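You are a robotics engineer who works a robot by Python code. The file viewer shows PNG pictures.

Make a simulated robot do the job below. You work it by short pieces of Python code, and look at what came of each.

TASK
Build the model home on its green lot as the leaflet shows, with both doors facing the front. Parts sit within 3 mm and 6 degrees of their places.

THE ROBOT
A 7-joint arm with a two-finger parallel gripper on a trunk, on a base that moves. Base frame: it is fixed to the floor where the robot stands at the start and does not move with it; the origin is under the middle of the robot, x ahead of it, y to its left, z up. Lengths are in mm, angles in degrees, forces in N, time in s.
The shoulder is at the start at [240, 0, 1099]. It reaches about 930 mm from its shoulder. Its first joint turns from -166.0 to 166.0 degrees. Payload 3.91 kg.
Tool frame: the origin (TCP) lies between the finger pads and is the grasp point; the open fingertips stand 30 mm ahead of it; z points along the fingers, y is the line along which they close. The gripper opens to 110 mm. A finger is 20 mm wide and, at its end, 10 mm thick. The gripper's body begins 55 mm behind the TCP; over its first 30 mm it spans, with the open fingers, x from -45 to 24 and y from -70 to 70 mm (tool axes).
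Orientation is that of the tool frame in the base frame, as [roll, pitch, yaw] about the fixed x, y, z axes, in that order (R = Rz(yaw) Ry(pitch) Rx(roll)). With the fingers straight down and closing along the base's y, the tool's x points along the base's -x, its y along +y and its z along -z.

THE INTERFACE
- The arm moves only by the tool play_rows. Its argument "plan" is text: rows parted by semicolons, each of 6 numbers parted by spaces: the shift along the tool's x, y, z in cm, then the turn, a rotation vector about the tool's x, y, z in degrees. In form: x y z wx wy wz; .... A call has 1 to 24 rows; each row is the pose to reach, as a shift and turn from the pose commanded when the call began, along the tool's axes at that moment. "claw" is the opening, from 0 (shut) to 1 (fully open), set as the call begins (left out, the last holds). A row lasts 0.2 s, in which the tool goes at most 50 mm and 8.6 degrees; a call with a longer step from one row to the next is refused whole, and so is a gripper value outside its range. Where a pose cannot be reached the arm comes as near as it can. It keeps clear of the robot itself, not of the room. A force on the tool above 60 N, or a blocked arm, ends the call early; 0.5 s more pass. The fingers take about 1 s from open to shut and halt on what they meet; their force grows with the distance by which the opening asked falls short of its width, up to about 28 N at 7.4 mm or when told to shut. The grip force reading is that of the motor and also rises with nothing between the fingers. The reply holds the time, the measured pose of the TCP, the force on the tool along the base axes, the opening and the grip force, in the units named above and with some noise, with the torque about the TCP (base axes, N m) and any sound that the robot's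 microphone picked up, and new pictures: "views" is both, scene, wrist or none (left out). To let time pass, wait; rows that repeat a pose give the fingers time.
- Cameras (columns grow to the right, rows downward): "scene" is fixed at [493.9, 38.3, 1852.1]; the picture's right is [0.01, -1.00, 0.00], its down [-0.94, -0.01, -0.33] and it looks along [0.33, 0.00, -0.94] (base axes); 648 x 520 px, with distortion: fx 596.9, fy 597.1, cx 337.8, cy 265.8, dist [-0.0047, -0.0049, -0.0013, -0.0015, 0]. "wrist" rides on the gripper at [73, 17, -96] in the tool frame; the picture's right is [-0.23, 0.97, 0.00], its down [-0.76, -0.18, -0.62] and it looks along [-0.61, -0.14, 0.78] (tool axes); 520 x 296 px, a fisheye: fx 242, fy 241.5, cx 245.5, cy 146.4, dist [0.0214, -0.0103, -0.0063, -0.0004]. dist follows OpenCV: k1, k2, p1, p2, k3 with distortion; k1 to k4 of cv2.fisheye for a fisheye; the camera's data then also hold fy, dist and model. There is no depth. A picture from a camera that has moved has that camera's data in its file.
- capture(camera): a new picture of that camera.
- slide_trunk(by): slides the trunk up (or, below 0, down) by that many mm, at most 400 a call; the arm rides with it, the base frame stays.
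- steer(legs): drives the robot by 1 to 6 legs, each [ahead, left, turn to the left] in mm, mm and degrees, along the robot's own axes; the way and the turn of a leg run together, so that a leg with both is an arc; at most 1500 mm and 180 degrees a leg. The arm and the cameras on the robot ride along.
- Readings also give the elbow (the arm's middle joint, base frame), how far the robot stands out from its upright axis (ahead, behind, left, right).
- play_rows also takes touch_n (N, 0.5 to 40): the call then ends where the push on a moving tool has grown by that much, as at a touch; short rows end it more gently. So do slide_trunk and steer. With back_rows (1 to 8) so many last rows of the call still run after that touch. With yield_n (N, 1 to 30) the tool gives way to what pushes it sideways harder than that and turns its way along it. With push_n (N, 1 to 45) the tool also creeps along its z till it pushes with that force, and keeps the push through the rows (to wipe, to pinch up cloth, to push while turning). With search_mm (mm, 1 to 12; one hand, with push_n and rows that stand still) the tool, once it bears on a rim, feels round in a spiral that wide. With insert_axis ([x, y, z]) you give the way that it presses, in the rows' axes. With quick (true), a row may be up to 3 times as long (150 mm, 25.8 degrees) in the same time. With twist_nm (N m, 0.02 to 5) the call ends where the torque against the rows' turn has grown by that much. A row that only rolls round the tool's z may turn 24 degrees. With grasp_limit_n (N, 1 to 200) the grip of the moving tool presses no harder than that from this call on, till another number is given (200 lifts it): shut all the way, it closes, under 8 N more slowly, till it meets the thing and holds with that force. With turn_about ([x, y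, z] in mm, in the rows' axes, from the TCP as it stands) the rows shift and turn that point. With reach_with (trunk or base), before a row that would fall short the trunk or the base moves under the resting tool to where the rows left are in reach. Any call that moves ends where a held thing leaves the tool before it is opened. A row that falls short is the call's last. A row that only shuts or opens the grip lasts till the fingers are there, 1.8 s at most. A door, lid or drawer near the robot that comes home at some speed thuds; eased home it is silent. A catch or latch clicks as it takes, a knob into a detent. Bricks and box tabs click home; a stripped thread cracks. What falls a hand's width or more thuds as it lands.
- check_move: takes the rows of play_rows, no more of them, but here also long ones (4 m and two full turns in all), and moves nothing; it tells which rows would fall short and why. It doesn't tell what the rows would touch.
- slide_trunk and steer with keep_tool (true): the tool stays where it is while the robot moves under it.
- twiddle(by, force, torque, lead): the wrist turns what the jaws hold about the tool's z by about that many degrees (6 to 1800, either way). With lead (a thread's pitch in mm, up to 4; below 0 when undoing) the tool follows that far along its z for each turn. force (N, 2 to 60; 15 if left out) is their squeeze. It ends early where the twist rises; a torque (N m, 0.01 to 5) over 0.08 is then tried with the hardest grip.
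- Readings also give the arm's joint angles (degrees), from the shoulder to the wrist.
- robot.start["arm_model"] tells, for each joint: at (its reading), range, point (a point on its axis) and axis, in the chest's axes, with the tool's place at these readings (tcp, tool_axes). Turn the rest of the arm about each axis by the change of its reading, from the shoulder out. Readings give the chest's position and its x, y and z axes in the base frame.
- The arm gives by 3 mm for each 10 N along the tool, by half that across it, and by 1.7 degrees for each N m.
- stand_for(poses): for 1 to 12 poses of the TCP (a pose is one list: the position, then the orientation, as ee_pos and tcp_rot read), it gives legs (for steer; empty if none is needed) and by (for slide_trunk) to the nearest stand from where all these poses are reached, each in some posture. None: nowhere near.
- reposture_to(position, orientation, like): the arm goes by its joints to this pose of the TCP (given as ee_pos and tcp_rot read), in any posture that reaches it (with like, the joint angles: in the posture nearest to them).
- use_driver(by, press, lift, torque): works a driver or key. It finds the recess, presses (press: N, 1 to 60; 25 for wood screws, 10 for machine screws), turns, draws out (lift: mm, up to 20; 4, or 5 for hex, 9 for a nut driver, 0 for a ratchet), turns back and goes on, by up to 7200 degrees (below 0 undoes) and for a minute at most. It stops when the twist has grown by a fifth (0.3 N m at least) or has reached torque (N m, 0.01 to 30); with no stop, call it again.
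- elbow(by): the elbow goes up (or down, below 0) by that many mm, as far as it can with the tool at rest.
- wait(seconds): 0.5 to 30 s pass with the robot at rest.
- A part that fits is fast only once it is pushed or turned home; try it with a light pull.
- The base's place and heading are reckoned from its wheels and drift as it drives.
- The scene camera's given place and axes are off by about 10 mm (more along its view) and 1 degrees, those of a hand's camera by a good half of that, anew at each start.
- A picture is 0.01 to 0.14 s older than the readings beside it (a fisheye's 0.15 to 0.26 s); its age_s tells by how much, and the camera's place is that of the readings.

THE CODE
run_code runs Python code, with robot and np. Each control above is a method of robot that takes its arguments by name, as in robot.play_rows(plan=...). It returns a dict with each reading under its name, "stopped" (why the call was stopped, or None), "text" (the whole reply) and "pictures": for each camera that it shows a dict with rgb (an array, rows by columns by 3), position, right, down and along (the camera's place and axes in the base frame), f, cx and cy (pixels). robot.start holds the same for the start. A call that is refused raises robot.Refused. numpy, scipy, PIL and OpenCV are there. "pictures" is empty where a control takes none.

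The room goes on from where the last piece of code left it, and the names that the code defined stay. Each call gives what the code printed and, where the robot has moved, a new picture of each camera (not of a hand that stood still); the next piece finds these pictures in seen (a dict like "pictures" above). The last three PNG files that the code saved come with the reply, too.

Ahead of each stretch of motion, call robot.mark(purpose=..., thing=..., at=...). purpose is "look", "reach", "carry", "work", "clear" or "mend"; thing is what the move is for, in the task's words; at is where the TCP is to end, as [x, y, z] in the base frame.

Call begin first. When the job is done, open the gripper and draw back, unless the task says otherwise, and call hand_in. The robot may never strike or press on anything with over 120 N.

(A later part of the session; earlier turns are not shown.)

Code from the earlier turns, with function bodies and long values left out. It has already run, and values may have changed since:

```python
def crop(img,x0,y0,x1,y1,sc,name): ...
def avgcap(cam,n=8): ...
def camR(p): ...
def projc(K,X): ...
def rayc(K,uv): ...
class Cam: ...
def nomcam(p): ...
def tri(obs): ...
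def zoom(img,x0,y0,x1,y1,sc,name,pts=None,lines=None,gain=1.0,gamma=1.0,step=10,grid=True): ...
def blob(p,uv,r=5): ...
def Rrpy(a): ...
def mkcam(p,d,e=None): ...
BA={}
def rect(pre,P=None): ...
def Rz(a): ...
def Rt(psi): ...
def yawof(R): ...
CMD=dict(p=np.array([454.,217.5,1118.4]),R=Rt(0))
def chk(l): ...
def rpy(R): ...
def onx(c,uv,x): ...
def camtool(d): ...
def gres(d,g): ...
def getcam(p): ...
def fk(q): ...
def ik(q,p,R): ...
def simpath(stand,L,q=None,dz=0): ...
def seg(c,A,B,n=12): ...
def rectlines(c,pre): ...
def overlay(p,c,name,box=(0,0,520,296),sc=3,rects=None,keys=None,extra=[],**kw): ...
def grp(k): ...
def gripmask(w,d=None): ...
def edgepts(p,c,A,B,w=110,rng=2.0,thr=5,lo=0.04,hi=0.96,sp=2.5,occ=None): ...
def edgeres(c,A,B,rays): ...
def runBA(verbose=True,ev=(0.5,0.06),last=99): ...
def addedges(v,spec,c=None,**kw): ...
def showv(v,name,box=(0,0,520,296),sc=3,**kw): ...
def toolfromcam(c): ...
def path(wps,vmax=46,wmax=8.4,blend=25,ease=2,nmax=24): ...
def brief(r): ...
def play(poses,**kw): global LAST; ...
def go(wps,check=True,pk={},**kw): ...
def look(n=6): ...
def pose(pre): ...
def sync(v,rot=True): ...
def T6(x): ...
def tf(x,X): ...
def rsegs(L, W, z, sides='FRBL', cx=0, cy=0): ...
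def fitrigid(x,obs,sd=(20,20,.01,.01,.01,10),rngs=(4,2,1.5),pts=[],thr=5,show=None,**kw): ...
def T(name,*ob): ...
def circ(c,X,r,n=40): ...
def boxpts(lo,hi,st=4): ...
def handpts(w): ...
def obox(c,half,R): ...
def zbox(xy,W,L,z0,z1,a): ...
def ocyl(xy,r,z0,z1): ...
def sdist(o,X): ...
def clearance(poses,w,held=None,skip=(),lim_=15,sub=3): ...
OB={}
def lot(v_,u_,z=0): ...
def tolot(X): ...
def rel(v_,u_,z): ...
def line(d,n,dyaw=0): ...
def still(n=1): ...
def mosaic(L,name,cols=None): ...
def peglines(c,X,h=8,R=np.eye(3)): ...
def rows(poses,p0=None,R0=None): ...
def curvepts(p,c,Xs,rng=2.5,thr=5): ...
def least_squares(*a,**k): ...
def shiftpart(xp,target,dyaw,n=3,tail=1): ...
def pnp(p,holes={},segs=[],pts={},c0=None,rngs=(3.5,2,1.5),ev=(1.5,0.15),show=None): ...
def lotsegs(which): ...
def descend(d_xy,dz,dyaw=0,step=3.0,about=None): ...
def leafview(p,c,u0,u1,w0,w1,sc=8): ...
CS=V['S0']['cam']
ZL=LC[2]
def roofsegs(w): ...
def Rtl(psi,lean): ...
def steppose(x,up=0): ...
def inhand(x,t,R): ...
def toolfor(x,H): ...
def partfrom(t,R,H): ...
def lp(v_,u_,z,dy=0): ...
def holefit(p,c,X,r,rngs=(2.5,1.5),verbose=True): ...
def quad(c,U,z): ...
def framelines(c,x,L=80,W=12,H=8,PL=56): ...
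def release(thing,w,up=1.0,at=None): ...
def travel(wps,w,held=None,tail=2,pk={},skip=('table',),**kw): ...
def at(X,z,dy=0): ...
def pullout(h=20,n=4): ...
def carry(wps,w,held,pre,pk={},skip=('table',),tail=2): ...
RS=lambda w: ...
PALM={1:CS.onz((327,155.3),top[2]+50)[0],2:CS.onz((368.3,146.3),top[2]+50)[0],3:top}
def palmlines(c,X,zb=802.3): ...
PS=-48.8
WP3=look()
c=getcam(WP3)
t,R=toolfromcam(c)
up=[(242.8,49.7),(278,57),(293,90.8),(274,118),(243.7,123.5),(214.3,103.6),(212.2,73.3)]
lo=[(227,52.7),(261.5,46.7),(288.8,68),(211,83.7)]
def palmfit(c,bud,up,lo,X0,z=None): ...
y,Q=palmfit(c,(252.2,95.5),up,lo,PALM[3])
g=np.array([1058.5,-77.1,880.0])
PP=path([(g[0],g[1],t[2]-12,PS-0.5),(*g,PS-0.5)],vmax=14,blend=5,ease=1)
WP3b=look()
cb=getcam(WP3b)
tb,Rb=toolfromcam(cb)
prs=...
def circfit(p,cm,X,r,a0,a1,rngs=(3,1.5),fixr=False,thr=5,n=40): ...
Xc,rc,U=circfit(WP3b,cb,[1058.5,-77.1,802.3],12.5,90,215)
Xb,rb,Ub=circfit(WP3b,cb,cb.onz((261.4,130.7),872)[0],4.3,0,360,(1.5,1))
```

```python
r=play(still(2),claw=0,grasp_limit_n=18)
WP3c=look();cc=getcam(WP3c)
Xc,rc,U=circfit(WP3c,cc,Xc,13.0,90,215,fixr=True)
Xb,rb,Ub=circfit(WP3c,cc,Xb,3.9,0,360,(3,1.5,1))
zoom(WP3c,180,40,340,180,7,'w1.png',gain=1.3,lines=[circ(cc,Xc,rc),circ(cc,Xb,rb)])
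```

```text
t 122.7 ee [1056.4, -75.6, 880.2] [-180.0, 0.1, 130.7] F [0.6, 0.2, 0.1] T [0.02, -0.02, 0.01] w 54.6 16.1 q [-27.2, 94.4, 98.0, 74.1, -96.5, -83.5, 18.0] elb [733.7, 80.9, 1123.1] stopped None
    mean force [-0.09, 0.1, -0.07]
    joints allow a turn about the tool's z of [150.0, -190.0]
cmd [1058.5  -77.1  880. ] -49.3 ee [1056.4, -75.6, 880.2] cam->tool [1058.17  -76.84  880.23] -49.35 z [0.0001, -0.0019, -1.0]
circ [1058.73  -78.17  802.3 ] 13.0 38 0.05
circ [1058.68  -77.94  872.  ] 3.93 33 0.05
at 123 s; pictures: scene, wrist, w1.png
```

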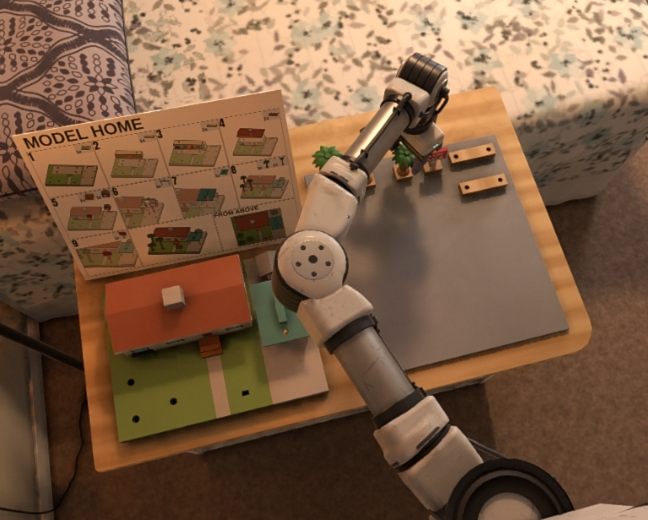

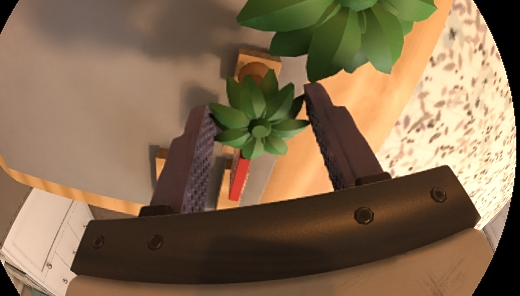

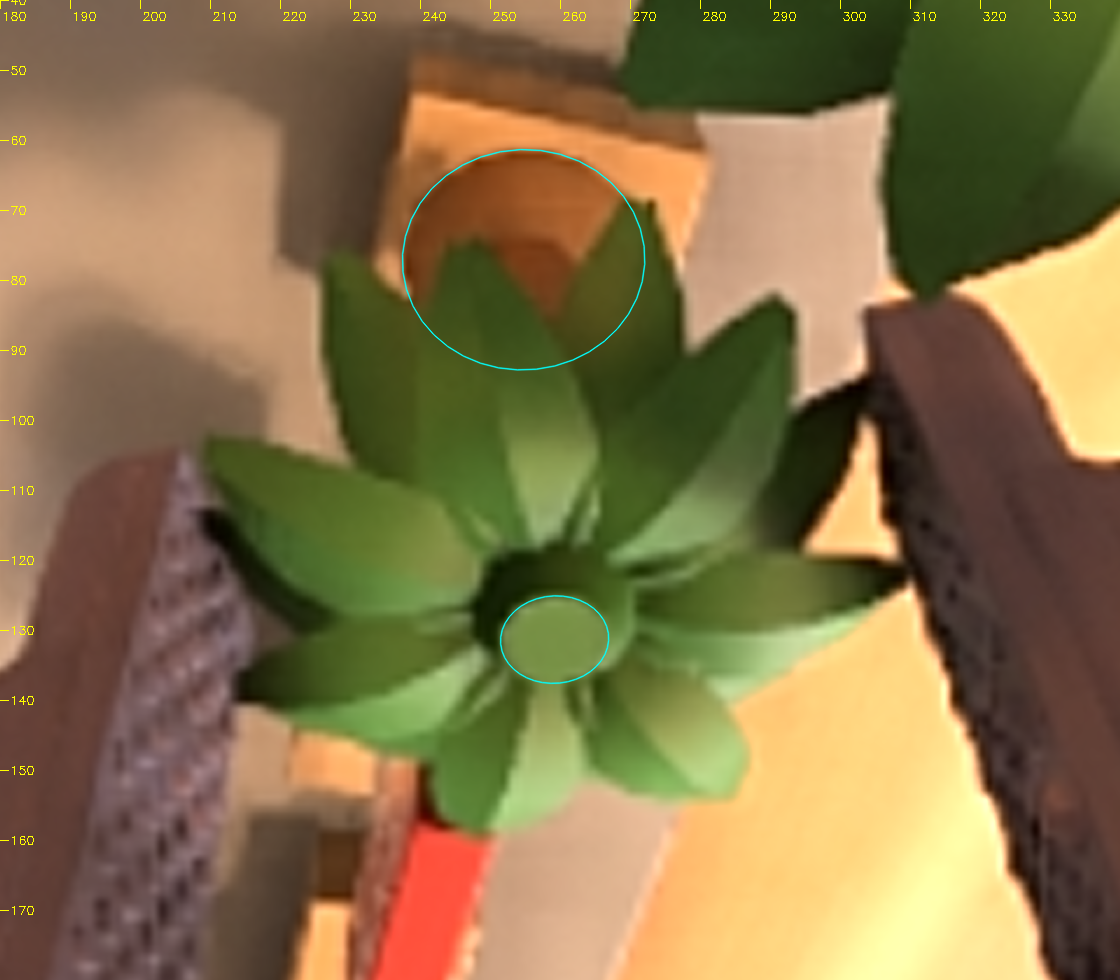

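```python
t,R=toolfromcam(cc)
Hc=(Xc-t)@R;Hb=(Xb-t)@R;print('collar in tool',Hc,'bud',Hb)
def palmpts(Hb,Hc):
    a=np.linspace(0,2*np.pi,24,endpoint=False);ring=lambda C,r:C+np.c_[r*np.cos(a),r*np.sin(a),0*a]
    return np.concatenate([ring(Hb+[0,0,d],28.5) for d in(5,12,19)]+[ring(Hb+(Hc-Hb)*f,6.5) for f in np.linspace(0,1,20)]+[ring(Hc,13),ring(Hc+[0,0,7],6),ring(Hc+[0,0,15],6)])
held=palmpts(Hb,Hc)
for k in('crown3','trunk3'): OB.pop(k,None)
CMD.update(p=t,R=Rt(yawof(R)));ps=yawof(R)
tg=BA['P']['hP2']-Rt(ps)@Hc;print(tg)
wps=[(t[0],t[1],t[2]+32,ps),(975,-75,t[2]+62,ps),(790,130,t[2]+98,ps),(650,285,t[2]+85,ps),(tg[0],tg[1],tg[2]+42,ps),(tg[0],tg[1],tg[2]+22,ps)]
pre=pullout();sv=dict(CMD);CMD.update(p=pre[-1][0]);PP=path(wps,blend=45);CMD.update(sv);clearance(pre+PP,55,held,skip=('table',),lim_=30)
print([q[0].round(0).tolist() for q in PP]);print(robot.check_move(plan=rows((pre+PP)[:24]))['text'])
```

```text
collar in tool [-1.25 -0.35 77.94] bud [-1.15 -0.32  8.24]
[572.36 381.96 880.25]
22 rows; {('rail', 'crown2'): (20.7, 0), ('f+', 'crown2'): (8.6, 6), ('f-', 'sign'): (23.5, 1), ('held', 'hold3'): (-7.4, 1), ('held', 'sign'): (8.0, 0), ('held', 'crown2'): (16.4, 5), ('held', 'teal'): (26.4, 14), ('held', 'tealrib'): (14.6, 13), ('held', 'frame1peg'): (26.6, 13), ('held', 'roof0'): (16.8, 15), ('held', 'roof-1'): (15.1, 14), ('held', 'front'): (27.4, 15), ('held', 'lot'): (7.2, 21)}
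[[1054.0, -77.0, 914.0], [1025.0, -76.0, 924.0], [983.0, -69.0, 938.0], [947.0, -44.0, 948.0], [916.0, -10.0, 954.0], [886.0, 24.0, 960.0], [856.0, 57.0, 965.0], [825.0, 91.0, 971.0], [795.0, 125.0, 976.0], [764.0, 158.0, 976.0], [734.0, 192.0, 973.0], [703.0, 226.0, 970.0], [673.0, 260.0, 967.0], [643.0, 294.0, 960.0], [616.0, 328.0, 946.0], [589.0, 361.0, 931.0], [573.0, 381.0, 917.0], [572.0, 382.0, 902.0]]
every row is in reach
at 123 s; pictures: scene, wrist
```

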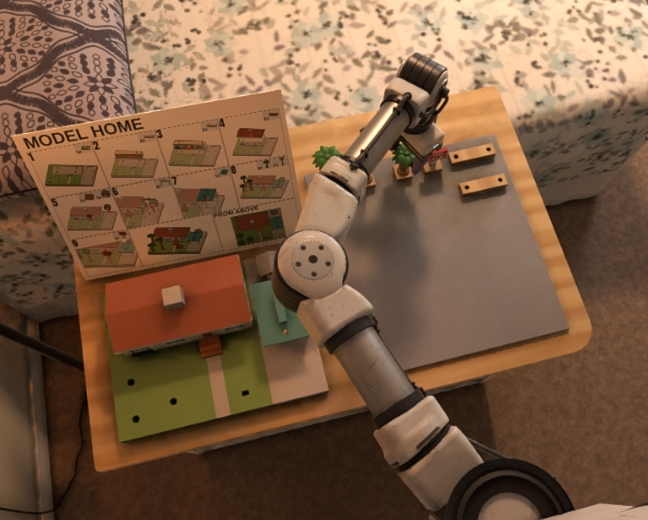

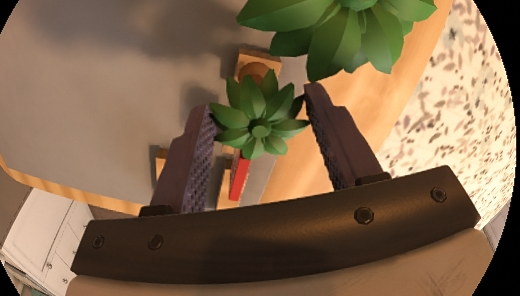

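```python
wps=[(t[0],t[1],t[2]+40,ps),(975,-92,t[2]+66,ps),(785,110,t[2]+102,ps),(640,275,t[2]+88,ps),(tg[0],tg[1],tg[2]+44,ps),(tg[0],tg[1],tg[2]+22,ps)]
robot.mark(purpose='carry',thing='short palm',at=tg.round(1).tolist())
sv=dict(CMD);CMD.update(p=pre[-1][0]);PP=path(wps,blend=45,vmax=48.5);CMD.update(sv);print(len(PP)+4)
assert len(PP)+4<=23
carry(wps,55,held,pre,pk=dict(blend=45,vmax=48.5),tail=24-len(PP)-4 if len(PP)+4>22 else 2)
W=look();c0=getcam(W);t0,R0=toolfromcam(c0)
c=pnp(W,holes={'hP3':6.45,'hP1':6.45},segs=lotsegs('cF cL wL wR dF')+RS('eF'),show='w0.png')
t,R=toolfromcam(c);print(t,yawof(R),R[:,2])
Xc,rc,U=circfit(W,c,t+R@Hc,13.0,90,215,fixr=True);Xb,rb,Ub=circfit(W,c,t+R@Hb,3.9,0,360,(3,1.5,1))
print('in tool',(Xc-t)@R,(Xb-t)@R,'hole',BA['P']['hP2'])
zoom(W,200,20,340,160,7,'w1.png',gain=1.3,lines=[circ(c,Xc,rc),circ(c,Xb,rb),circ(c,BA['P']['hP2'],6.45)])
```

```text
22
22 rows; {('held', 'hold3'): (-7.4, 1), ('held', 'sign'): (8.0, 0), ('held', 'crown2'): (19.4, 5), ('f+', 'crown2'): (18.2, 6), ('held', 'tealrib'): (17.2, 14), ('held', 'lot'): (7.2, 21)}
t 127.7 ee [571.5, 381.7, 900.7] [-180.0, 0.1, 130.7] F [-0.2, 0.1, -0.4] T [0.01, -0.02, 0.0] w 54.6 16.9 q [-109.2, 93.7, 92.1, 96.2, -93.5, -87.5, 77.3] elb [269.6, 179.5, 1119.9] stopped None
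    mean force [-0.1, -0.09, -0.45]
    joints allow a turn about the tool's z of [90.0, -250.0]
cmd [572.36 381.96 902.25] -49.35 ee [571.5, 381.7, 900.7] cam->tool [572.23 380.7  901.35] -49.31 z [0.0003, -0.0007, -1.0]
pnp e [-0.41  1.8  -1.23  0.04  0.02 -0.02] [] [(10, 0.0), (60, 0.01), (30, 0.14), (20, -0.15), (4, -0.03)]
[571.77 382.55 900.07] -49.3277712572654 [-0.  0. -1.]
circ [572.28 381.34 822.14] 13.0 38 0.07
circ [572.32 381.41 891.84] 3.94 33 0.04
in tool [-1.26 -0.39 77.94] [-1.22 -0.33  8.24] hole [572.9  380.78 802.31]
at 128 s; pictures: scene, wrist, w0.png, w1.png
```

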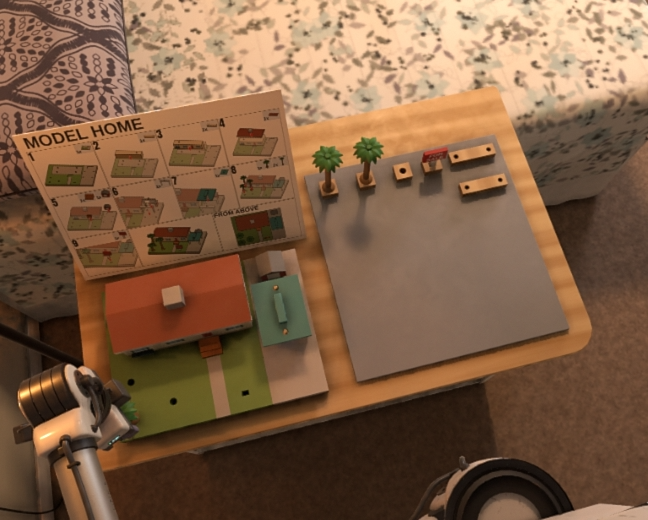

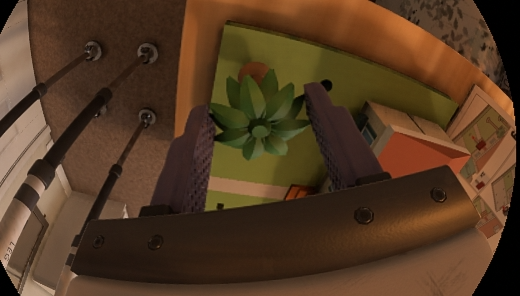

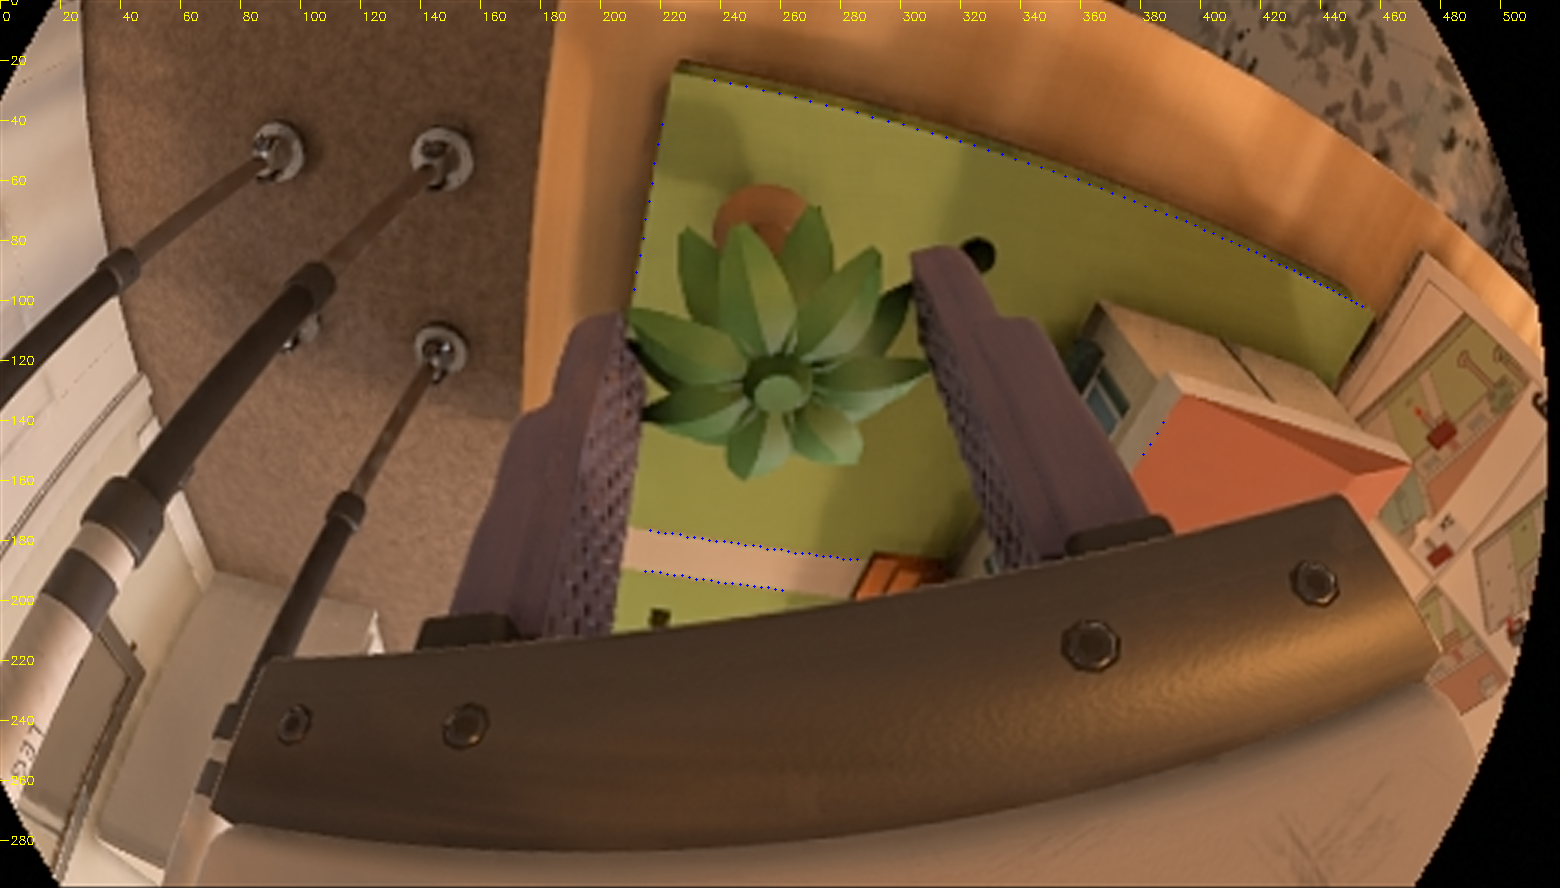

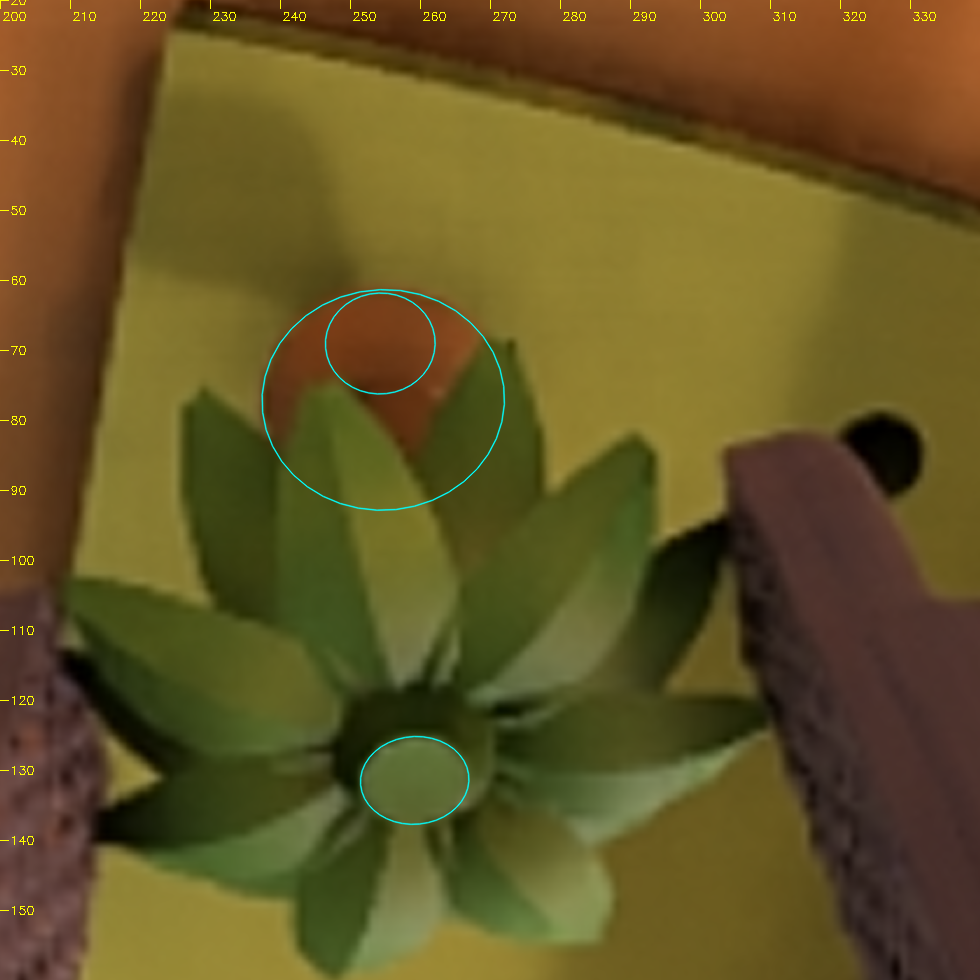

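```python
P=BA['P']
Xh,rh,U=circfit(W,c,P['hP1'],6.45,-10,130,(2,1.5),fixr=True);print(Xh-P['hP1'])
print('hS',c.onz((219.7,205.8),ZL)[0]-P['hS'])
for u in [(92,50),(147,53),(97,109),(147,118)]: print(c.onz(u,10)[0])
for u0,u1 in [((92,50),(2,125)),((147,53),(5,230)),((147,118),(88,220))]:
    F=c.onz(u0,10)[0];d=c.onz(u1,0)[0]-c.t;s_=np.linalg.norm(F[:2]-c.t[:2])/np.linalg.norm(d[:2]);print(F,c.t+d*s_)
S=avgcap('scene',8);zoom(S,0,330,200,520,5,'s1.png',gain=1.4,lines=[circ(CS,P['hP2'],6.45)])
```

```text
circ [634.38 397.79 802.31] 6.45 32 0.1
[-0.26  0.04  0.  ]
hS [-0.77  0.89  0.  ]
[ 13.55 -88.2   10.  ]
[286.06  -4.82  10.  ]
[  93.18 -406.25   10.  ]
[ 377.27 -336.59   10.  ]
[ 13.55 -88.2   10.  ] [ 17.32 -91.87 606.15]
[286.06  -4.82  10.  ] [282.81  -3.01 885.38]
[ 377.27 -336.59   10.  ] [ 353.87 -331.54  635.96]
at 128 s; pictures: s1.png
```

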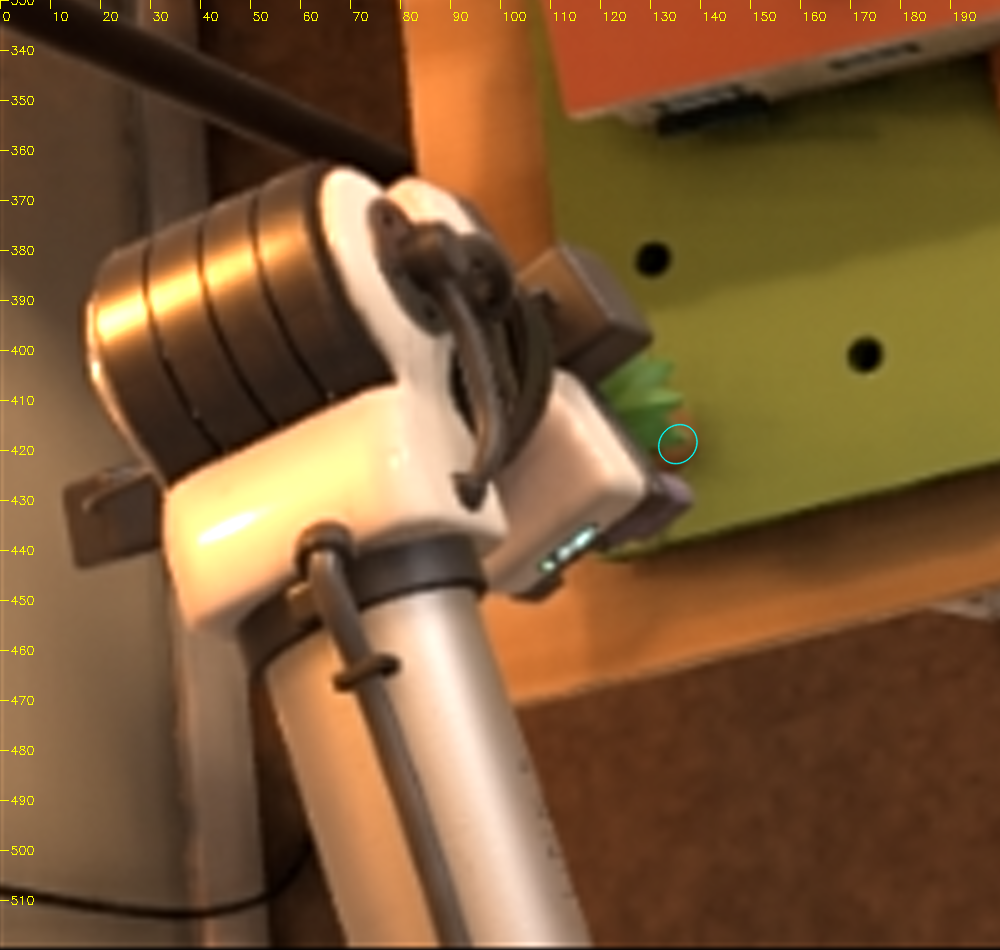

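```python
d=P['hP2']-Xc+[-0.2,0.05,0];print(d)
PP=descend(d[:2],-d[2]+1.2)
r=play(PP+PP[-1:],touch_n=4);print(r['text'].splitlines()[-1])
def palmcheck(hole,name='w1.png',holes={'hP3':6.45,'hP1':6.45},segs=None,a=(90,215),box=(200,20,340,160)):
    W=look();c=pnp(W,holes=holes,segs=segs or lotsegs('cF cL wL wR dF')+RS('eF'),show='w0.png')
    t,R=toolfromcam(c);print(t,yawof(R),R[:,2])
    Xc,rc,U=circfit(W,c,t+R@Hc,13.0,*a,fixr=True);Xb,rb,Ub=circfit(W,c,t+R@Hb,3.9,0,360,(3,1.5,1))
    print('in tool',(Xc-t)@R,(Xb-t)@R,'hole-collar',P[hole]-Xc)
    zoom(W,*box,7,name,gain=1.3,lines=[circ(c,Xc,rc),circ(c,Xb,rb),circ(c,P[hole],6.45)]);return W,c,t,R,Xc,Xb
W,c,t,R,Xc,Xb=palmcheck('hP2')
```

```text
[  0.43  -0.51 -19.82]
t 129.9 ee [572.3, 380.6, 880.4] [-180.0, 0.1, 130.7] F [-0.6, 0.2, -0.2] T [0.01, 0.0, 0.02] w 54.6 16.6 q [-109.1, 91.8, 93.5, 96.4, -91.6, -86.3, 77.1] elb [269.7, 182.2, 1104.3] stopped None
    joints allow a turn about the tool's z of [90.0, -250.0]
chest axes: [[0.9662, 0.2578, 0.0], [-0.2578, 0.9662, 0.0], [0.0, 0.0, 1.0]]
cmd [572.79 381.45 881.22] -49.35 ee [572.3, 380.6, 880.4] cam->tool [572.19 381.18 879.76] -49.23 z [-0.0011, -0.0014, -1.0]
pnp e [-0.12  0.14  1.28  0.07 -0.03 -0.06] [] [(8, -0.05), (59, 0.05), (23, 0.14), (2, -0.16), (2, 0.29)]
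[572.05 381.39 880.98] -49.2928653168981 [-0. -0. -1.]
circ [572.53 380.17 803.05] 13.0 38 0.08
circ [572.55 380.3  872.75] 3.92 34 0.04
in tool [-1.25 -0.39 77.94] [-1.15 -0.33  8.24] hole-collar [ 0.38  0.61 -0.73]
at 130 s; pictures: scene, wrist, w0.png, w1.png
```

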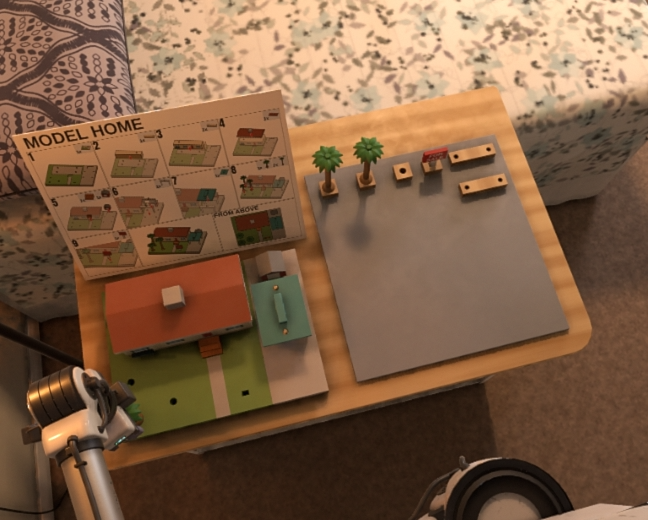

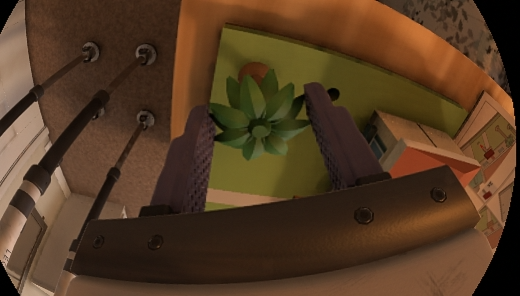

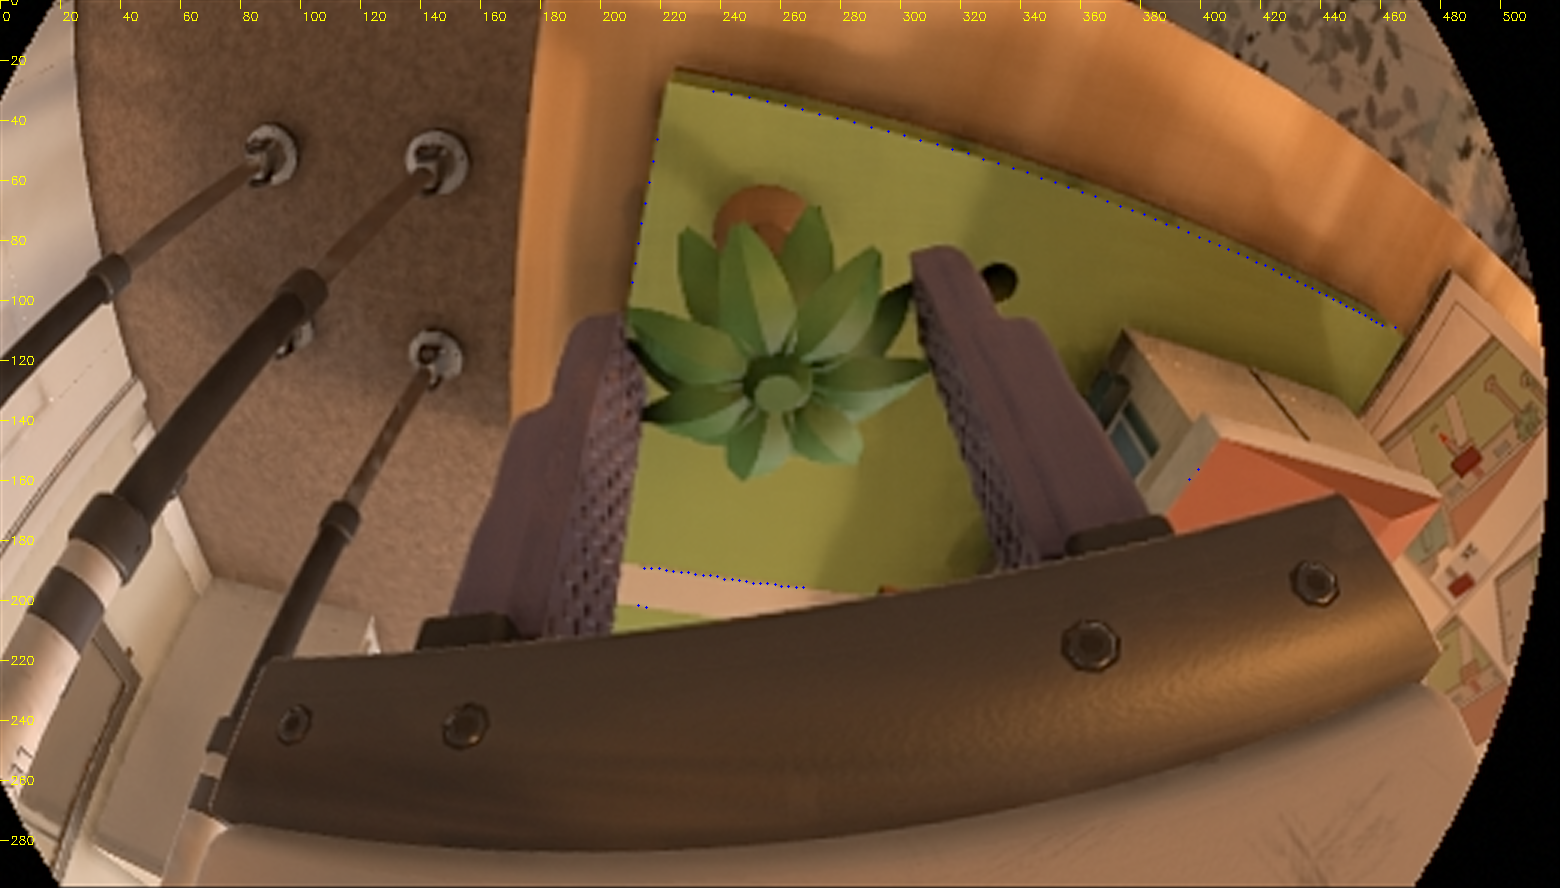

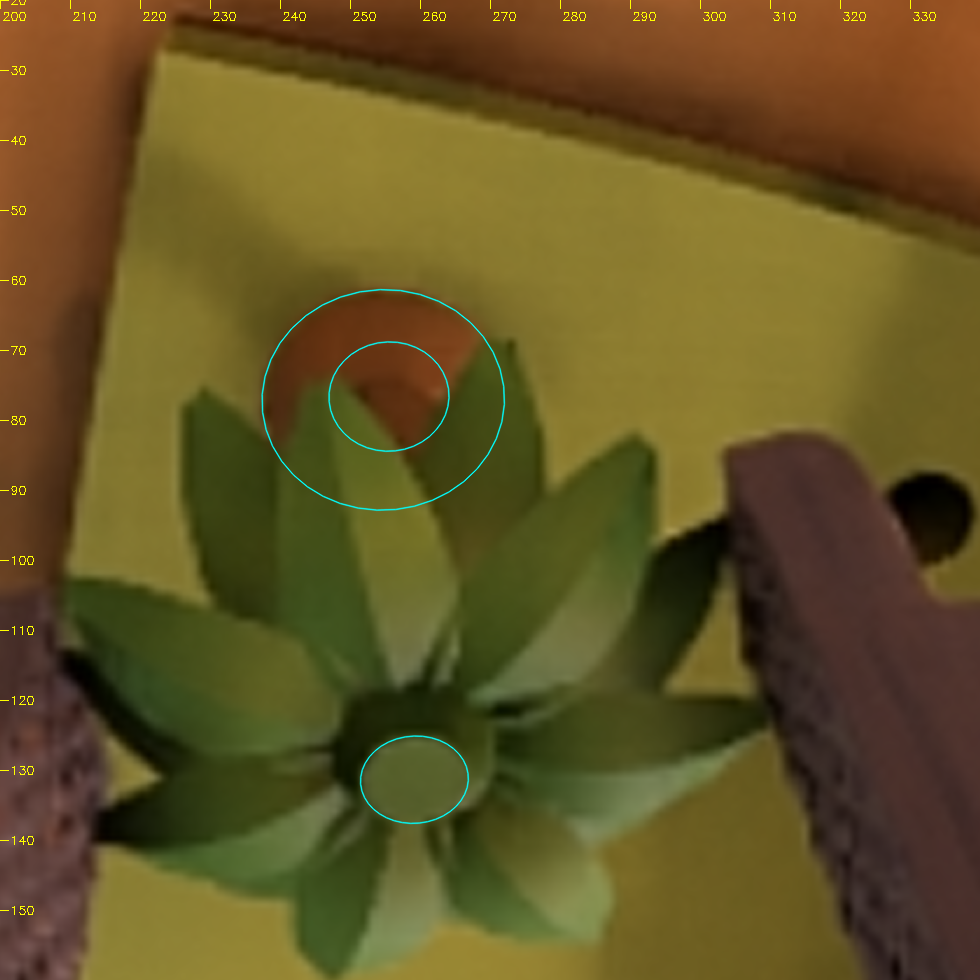

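```python
o=OB['leaflet'];print([CS.proj(o[1]+o[3]@(o[2]*[a,b,0]))[0].round(1).tolist()+(o[1]+o[3]@(o[2]*[a,b,0])).round(0).tolist() for a in(-1,1) for b in(-1,1)])
sv=dict(CMD)
for k in (1,2):
  for ps_ in (2.1,-23.6,-49.3,-75):
    X=PALM[k];CMD.update(p=X+[0,0,60],R=Rt(ps_));print(k,ps_,end=' ');clearance([(X+[0,0,8],Rt(ps_))],70,lim_=40,skip=('table','trunk%d'%k))
CMD.update(sv)
S=avgcap('scene',10)
zoom(S,300,125,400,205,10,'s1.png')
```

```text
[[85.2, 280.9, 823.0, 517.0, 780.0], [11.1, 135.0, 970.0, 550.0, 1045.0], [306.5, 238.8, 918.0, 107.0, 780.0], [280.9, 88.2, 1066.0, 140.0, 1045.0]]
1 2.1 1 rows; {('rail', 'leaflet'): (10.3, 0), ('f+', 'leaflet'): (10.6, 0), ('f+', 'crown1'): (6.3, 0), ('f-', 'crown1'): (6.3, 0), ('f-', 'crown2'): (0.0, 0), ('f-', 'trunk2'): (20.3, 0), ('wrist', 'leaflet'): (25.2, 0)}
1 -23.6 1 rows; {('rail', 'leaflet'): (9.0, 0), ('f+', 'leaflet'): (11.7, 0), ('f+', 'crown1'): (6.3, 0), ('f-', 'crown1'): (6.3, 0), ('f-', 'crown2'): (10.6, 0), ('f-', 'trunk2'): (32.9, 0), ('wrist', 'leaflet'): (37.0, 0)}
1 -49.3 1 rows; {('rail', 'leaflet'): (14.1, 0), ('cam', 'leaflet'): (22.1, 0), ('f+', 'leaflet'): (24.6, 0), ('f+', 'crown1'): (6.3, 0), ('f-', 'crown1'): (6.3, 0), ('f-', 'crown2'): (29.0, 0), ('wrist', 'leaflet'): (34.1, 0)}
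1 -75 1 rows; {('rail', 'leaflet'): (34.4, 0), ('cam', 'leaflet'): (-1.0, 0), ('f+', 'crown1'): (6.3, 0), ('f-', 'crown1'): (6.3, 0), ('wrist', 'leaflet'): (20.1, 0)}
2 2.1 1 rows; {('f+', 'crown1'): (0.0, 0), ('f+', 'trunk1'): (20.3, 0), ('f+', 'crown2'): (6.3, 0), ('f-', 'crown2'): (6.3, 0)}
2 -23.6 1 rows; {('f+', 'crown1'): (10.6, 0), ('f+', 'trunk1'): (32.9, 0), ('f+', 'crown2'): (6.3, 0), ('f-', 'crown2'): (6.3, 0)}
2 -49.3 1 rows; {('f+', 'crown1'): (29.0, 0), ('f+', 'crown2'): (6.3, 0), ('f-', 'crown2'): (6.3, 0)}
2 -75 1 rows; {('cam', 'leaflet'): (33.6, 0), ('f+', 'crown2'): (6.3, 0), ('f-', 'crown2'): (6.3, 0)}
at 130 s; pictures: s1.png
```

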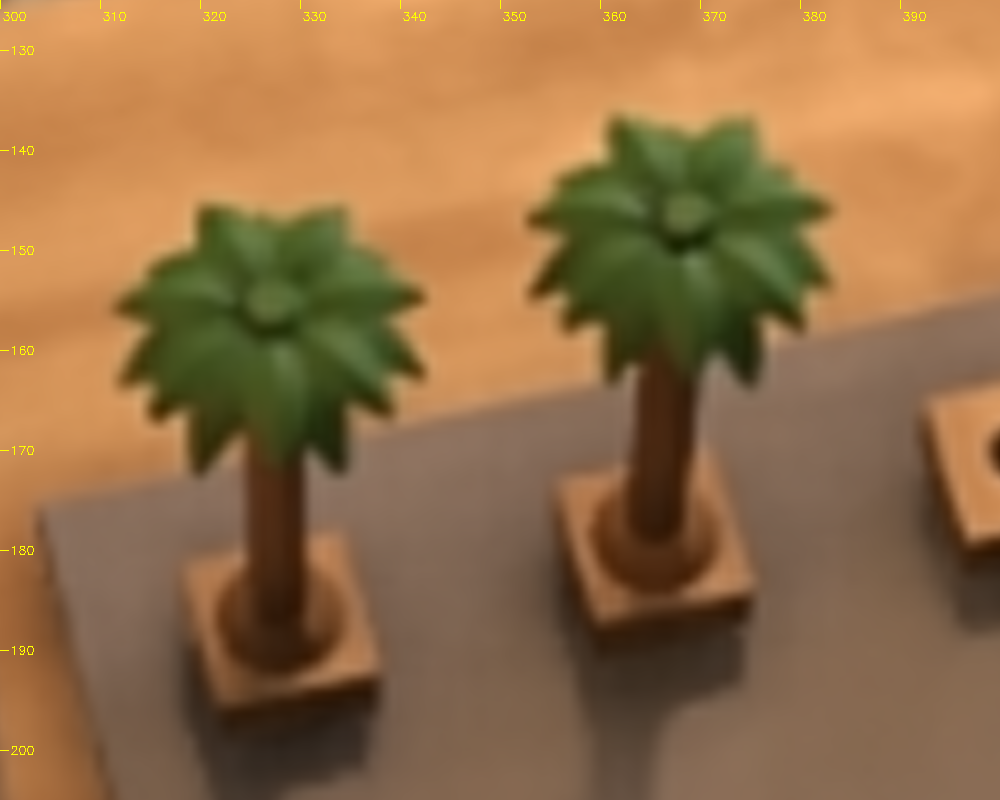

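```python
o=OB['leaflet'];Lc=[o[1]+o[3]@(o[2]*[a,b,0]) for a,b in[(-1,-1),(1,-1),(1,1),(-1,1)]]
pics={k:v for k,v in list(globals().items()) if isinstance(v,dict) and v.get('model')=='fisheye' and 'rgb' in v}
sc_=[]
for k,v in pics.items():
    cm=getcam(v);Xe=Lc[1]+np.linspace(0,1,20)[:,None]*(Lc[2]-Lc[1]);U=cm.proj(Xe);m=gripmask(v.get('w',110))
    ok=[(0<u[0]<519 and 0<u[1]<295 and not m[int(u[1]),int(u[0])]) for u in U];sc_.append((sum(ok),k,''.join('x' if q else '.' for q in ok),cm.t.round(0).tolist()))
sc_.sort(reverse=True)
for q in sc_[:12]: print(q)
for i,q in enumerate(sc_[:3]):
    cm=getcam(pics[q[1]]);zoom(pics[q[1]],0,0,520,296,2.5,'l%d.png'%i,lines=[seg(cm,Lc[j],Lc[(j+1)%4]) for j in range(2)],step=20)
sv=dict(CMD)
for ps_ in -49.3+360/14*np.arange(3,9):
    X=PALM[1];CMD.update(p=X+[0,0,60],R=Rt(ps_));print(round(ps_,1),end=' ');clearance([(X+[0,0,8],Rt(ps_))],70,lim_=40,skip=('table','trunk1','crown1'))
CMD.update(sv)
```

```text
(np.int64(9), 'W31', 'xxxxxx.xxx..........', [786.0, 222.0, 978.0])
(np.int64(7), 'W35', 'xxxxxxx.............', [710.0, 201.0, 979.0])
(np.int64(7), 'W32', 'xxxxx..xx...........', [787.0, 223.0, 958.0])
(np.int64(7), 'W18', '..........xxxxxx..x.', [763.0, -117.0, 942.0])
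(7, 'W1', 'xxxxxxx.............', [524.0, 122.0, 1210.0])
(np.int64(6), 'W36', 'xxxxxx..............', [708.0, 200.0, 959.0])
(np.int64(6), 'W2', 'xxxxxx..............', [978.0, -137.0, 1057.0])
(np.int64(6), 'W17', '............xxxxxx..', [767.0, -120.0, 973.0])
(np.int64(6), 'W13', '............xxx.xx.x', [878.0, 8.0, 952.0])
(np.int64(6), 'W12', '.............xxxx.xx', [878.0, 9.0, 971.0])
(np.int64(5), 'W24', '...............xxxxx', [727.0, 264.0, 947.0])
(np.int64(4), 'W7', 'xxxx................', [923.0, -71.0, 1036.0])
27.8 1 rows; {('rail', 'leaflet'): (13.1, 0), ('motor', 'leaflet'): (25.2, 0), ('f+', 'leaflet'): (10.7, 0), ('f-', 'crown2'): (0.0, 0), ('f-', 'trunk2'): (20.2, 0), ('wrist', 'leaflet'): (27.9, 0)}
53.6 1 rows; {('motor', 'leaflet'): (12.9, 0), ('f+', 'leaflet'): (19.4, 0), ('f-', 'crown2'): (10.1, 0), ('f-', 'trunk2'): (32.3, 0), ('rail', 'leaflet'): (30.9, 0), ('wrist', 'leaflet'): (37.2, 0)}
79.3 1 rows; {('motor', 'leaflet'): (18.6, 0), ('f-', 'crown2'): (28.5, 0), ('f+', 'leaflet'): (34.7, 0), ('rail', 'leaflet'): (39.9, 0), ('wrist', 'leaflet'): (32.9, 0)}
105.0 1 rows; {('rail', 'leaflet'): (34.4, 0), ('motor', 'leaflet'): (13.5, 0), ('wrist', 'leaflet'): (20.1, 0)}
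130.7 1 rows; {('rail', 'leaflet'): (14.1, 0), ('motor', 'leaflet'): (23.1, 0), ('f+', 'crown2'): (29.0, 0), ('f-', 'leaflet'): (24.6, 0), ('wrist', 'leaflet'): (34.1, 0)}
156.4 1 rows; {('rail', 'leaflet'): (9.0, 0), ('f+', 'crown2'): (10.6, 0), ('f+', 'trunk2'): (32.9, 0), ('f-', 'leaflet'): (11.7, 0), ('motor', 'leaflet'): (37.0, 0), ('wrist', 'leaflet'): (37.0, 0)}
at 130 s; pictures: l0.png, l1.png, l2.png
```

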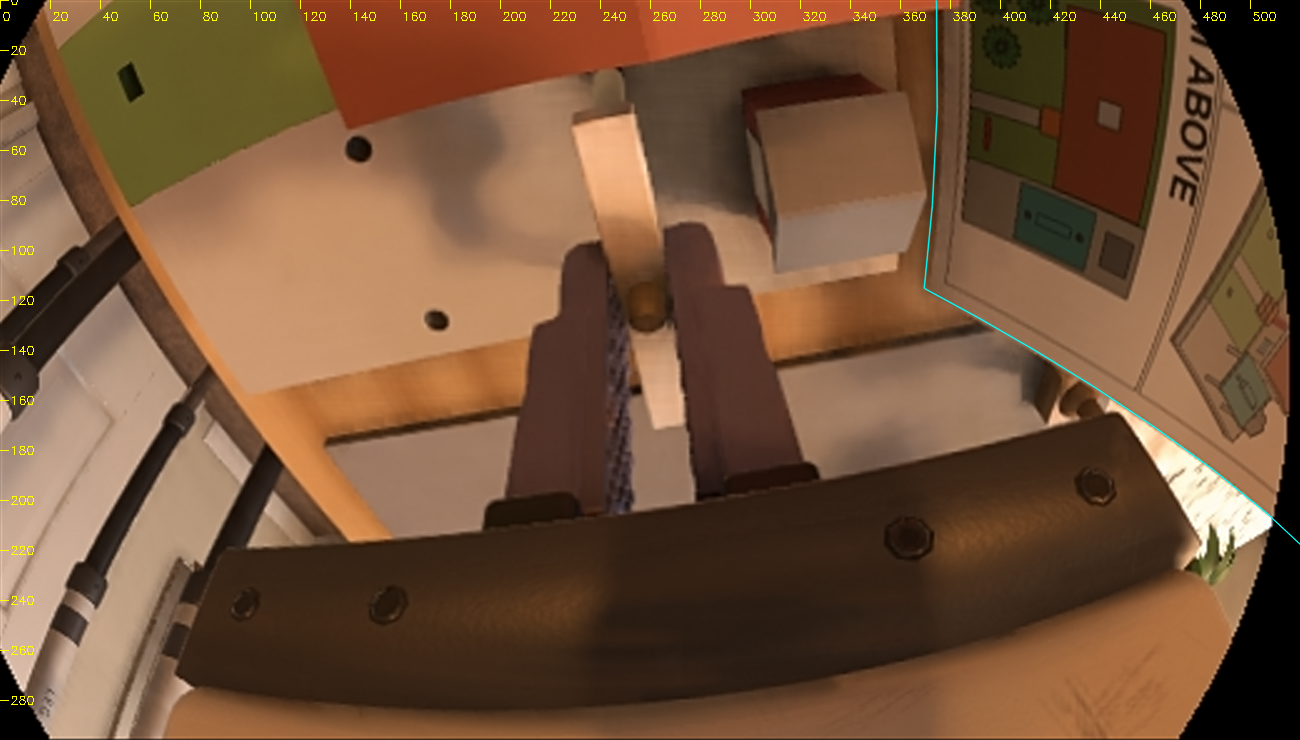

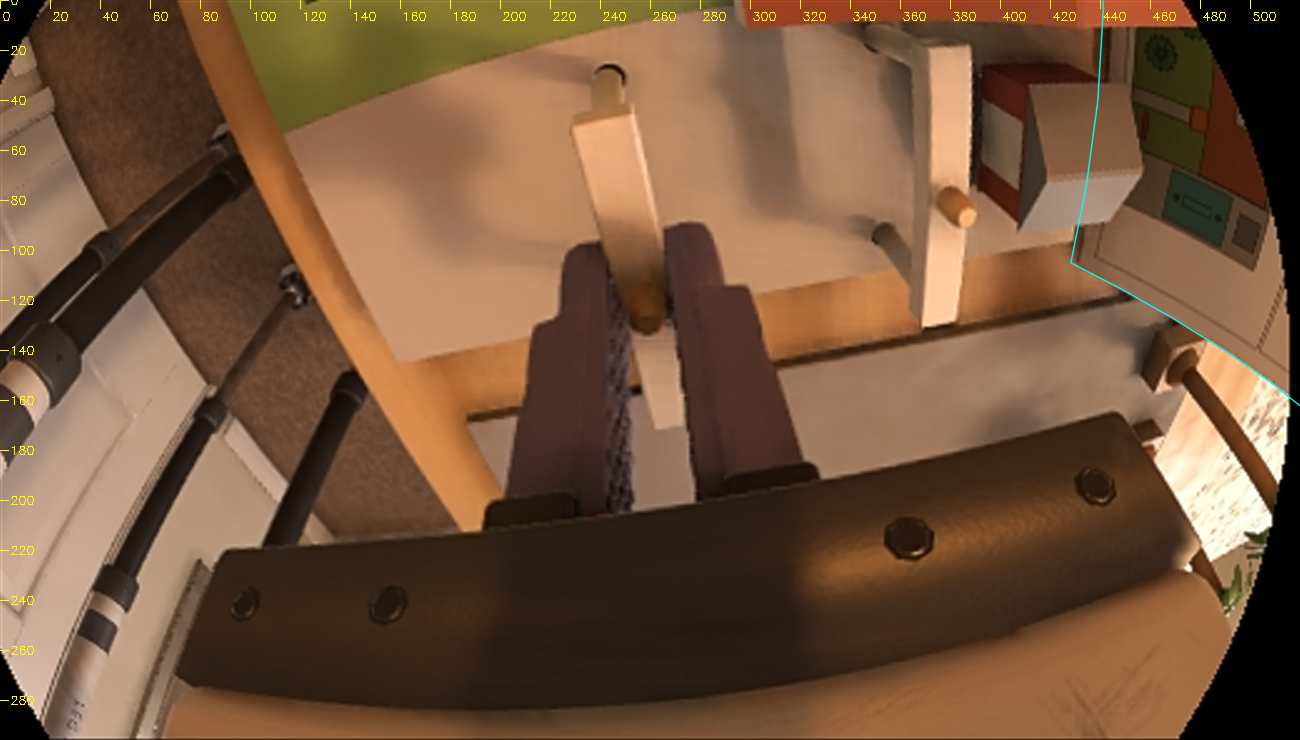

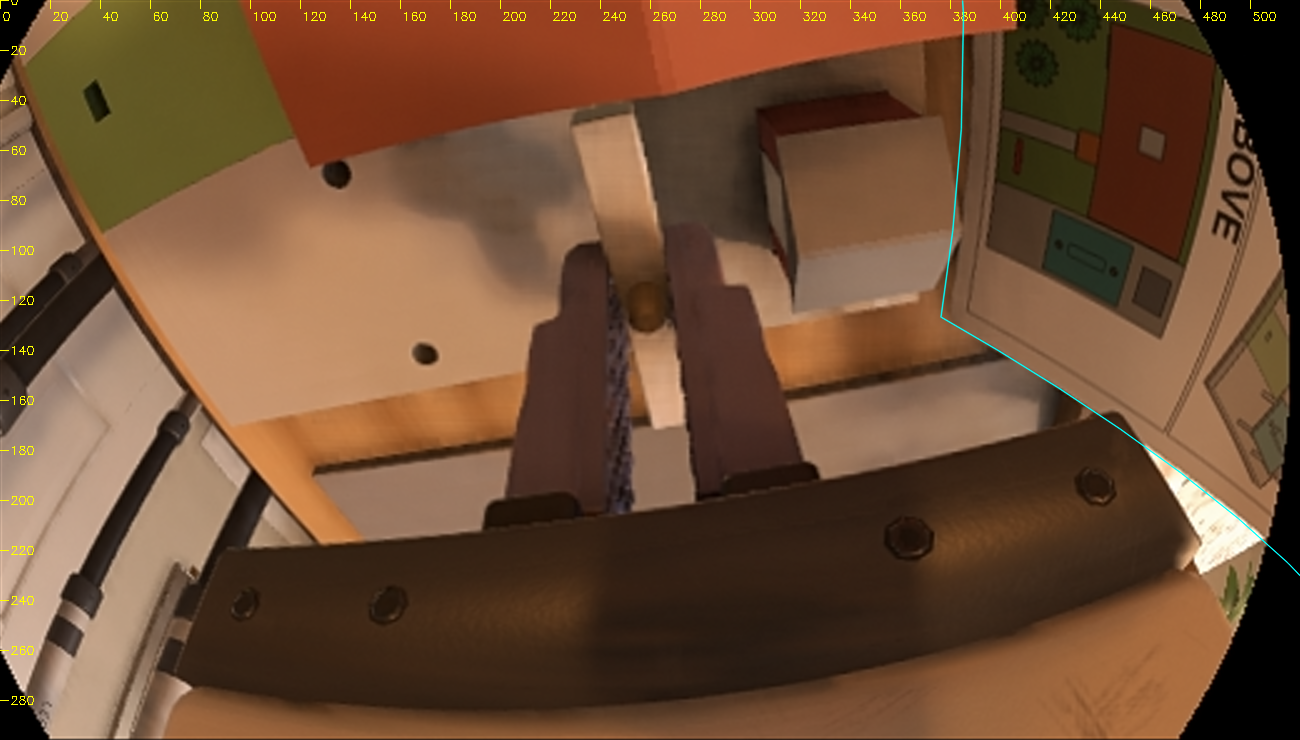

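```python
X=PALM[1]+[0,-1,0];PS=-49.3;p=CMD['p'].copy()
hov=np.array([X[0]-1,X[1]-0.5,X[2]+31.4+16])
wps=[(p[0],p[1],p[2]+62,PS),(720,240,hov[2]+8,PS),(930,48,hov[2]+8,PS),(*hov,PS)]
OB['crownA']=ocyl(P['hP2'],28.7,852,872.3);OB['trunkA']=ocyl(P['hP2'],6.5,802,872)
PP=path(wps,blend=40);clearance(PP,70,lim_=30,skip=('table',));print([q[0].round(0).tolist() for q in PP])
H_=handpts(70);dmin=min(sdist(OB['leaflet'],np.concatenate(list(H_.values()))@R_.T+p_).min() for p_,R_ in PP);print(dmin)
assert dmin>14
release('short palm',70,up=0)
robot.mark(purpose='reach',thing='tall palm',at=[round(X[0],1),round(X[1],1),930.0])
travel(wps,70,pk=dict(blend=40))
WP1=look();c=getcam(WP1)
L=[]
for k in (1,2): L+=palmlines(c,np.array(PALM[k]))
zoom(WP1,180,10,330,140,7,'w1.png',gain=1.2,lines=L)
```

```text
16 rows; {('f+', 'crownA'): (6.6, 0), ('f+', 'trunkA'): (28.8, 0), ('f-', 'crownA'): (6.0, 0), ('f-', 'trunkA'): (28.2, 0), ('f+', 'crown1'): (17.8, 15), ('f+', 'trunk1'): (20.4, 14), ('f+', 'leaflet'): (26.1, 15), ('rail', 'leaflet'): (18.6, 15), ('f-', 'crown1'): (19.2, 15)}
[[573.0, 381.0, 896.0], [574.0, 380.0, 926.0], [599.0, 356.0, 949.0], [631.0, 325.0, 957.0], [663.0, 295.0, 964.0], [695.0, 264.0, 972.0], [727.0, 233.0, 976.0], [760.0, 203.0, 977.0], [793.0, 173.0, 977.0], [827.0, 143.0, 977.0], [860.0, 112.0, 977.0], [893.0, 82.0, 977.0], [930.0, 58.0, 977.0], [974.0, 57.0, 973.0], [1003.0, 64.0, 971.0], [1018.0, 67.0, 969.0]]
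18.561621342924497
t 131.1 ee [572.3, 380.6, 880.4] [-180.0, 0.1, 130.8] F [0.4, -0.6, -0.6] T [0.01, -0.02, -0.02] w 70.3 0.0 q [-109.1, 91.8, 93.5, 96.4, -91.5, -86.3, 77.0] elb [269.5, 182.7, 1104.4] stopped None
    mean force [0.01, 0.14, -0.12]
    joints allow a turn about the tool's z of [90.0, -250.0]
16 rows; {('f+', 'crownA'): (6.6, 0), ('f-', 'crownA'): (6.0, 0), ('f+', 'crown1'): (17.8, 15), ('rail', 'leaflet'): (18.6, 15), ('f-', 'crown1'): (19.2, 15)}
t 134.8 ee [1017.1, 66.8, 970.4] [-179.9, 0.1, 130.7] F [0.7, 0.7, 0.8] T [0.0, 0.0, -0.02] w 70.3 0.1 q [-42.3, 100.4, 91.9, 75.0, -100.7, -90.9, 31.5] elb [667.9, 143.5, 1162.8] stopped None
    mean force [0.46, 0.16, -0.14]
    joints allow a turn about the tool's z of [140.0, -210.0]
cmd [1017.69   66.78  969.35] -49.3 ee [1017.1, 66.8, 970.4] cam->tool [1017.25   67.32  969.35] -49.22 z [-0.0006, -0.0011, -1.0]
at 135 s; pictures: scene, wrist, w1.png
```

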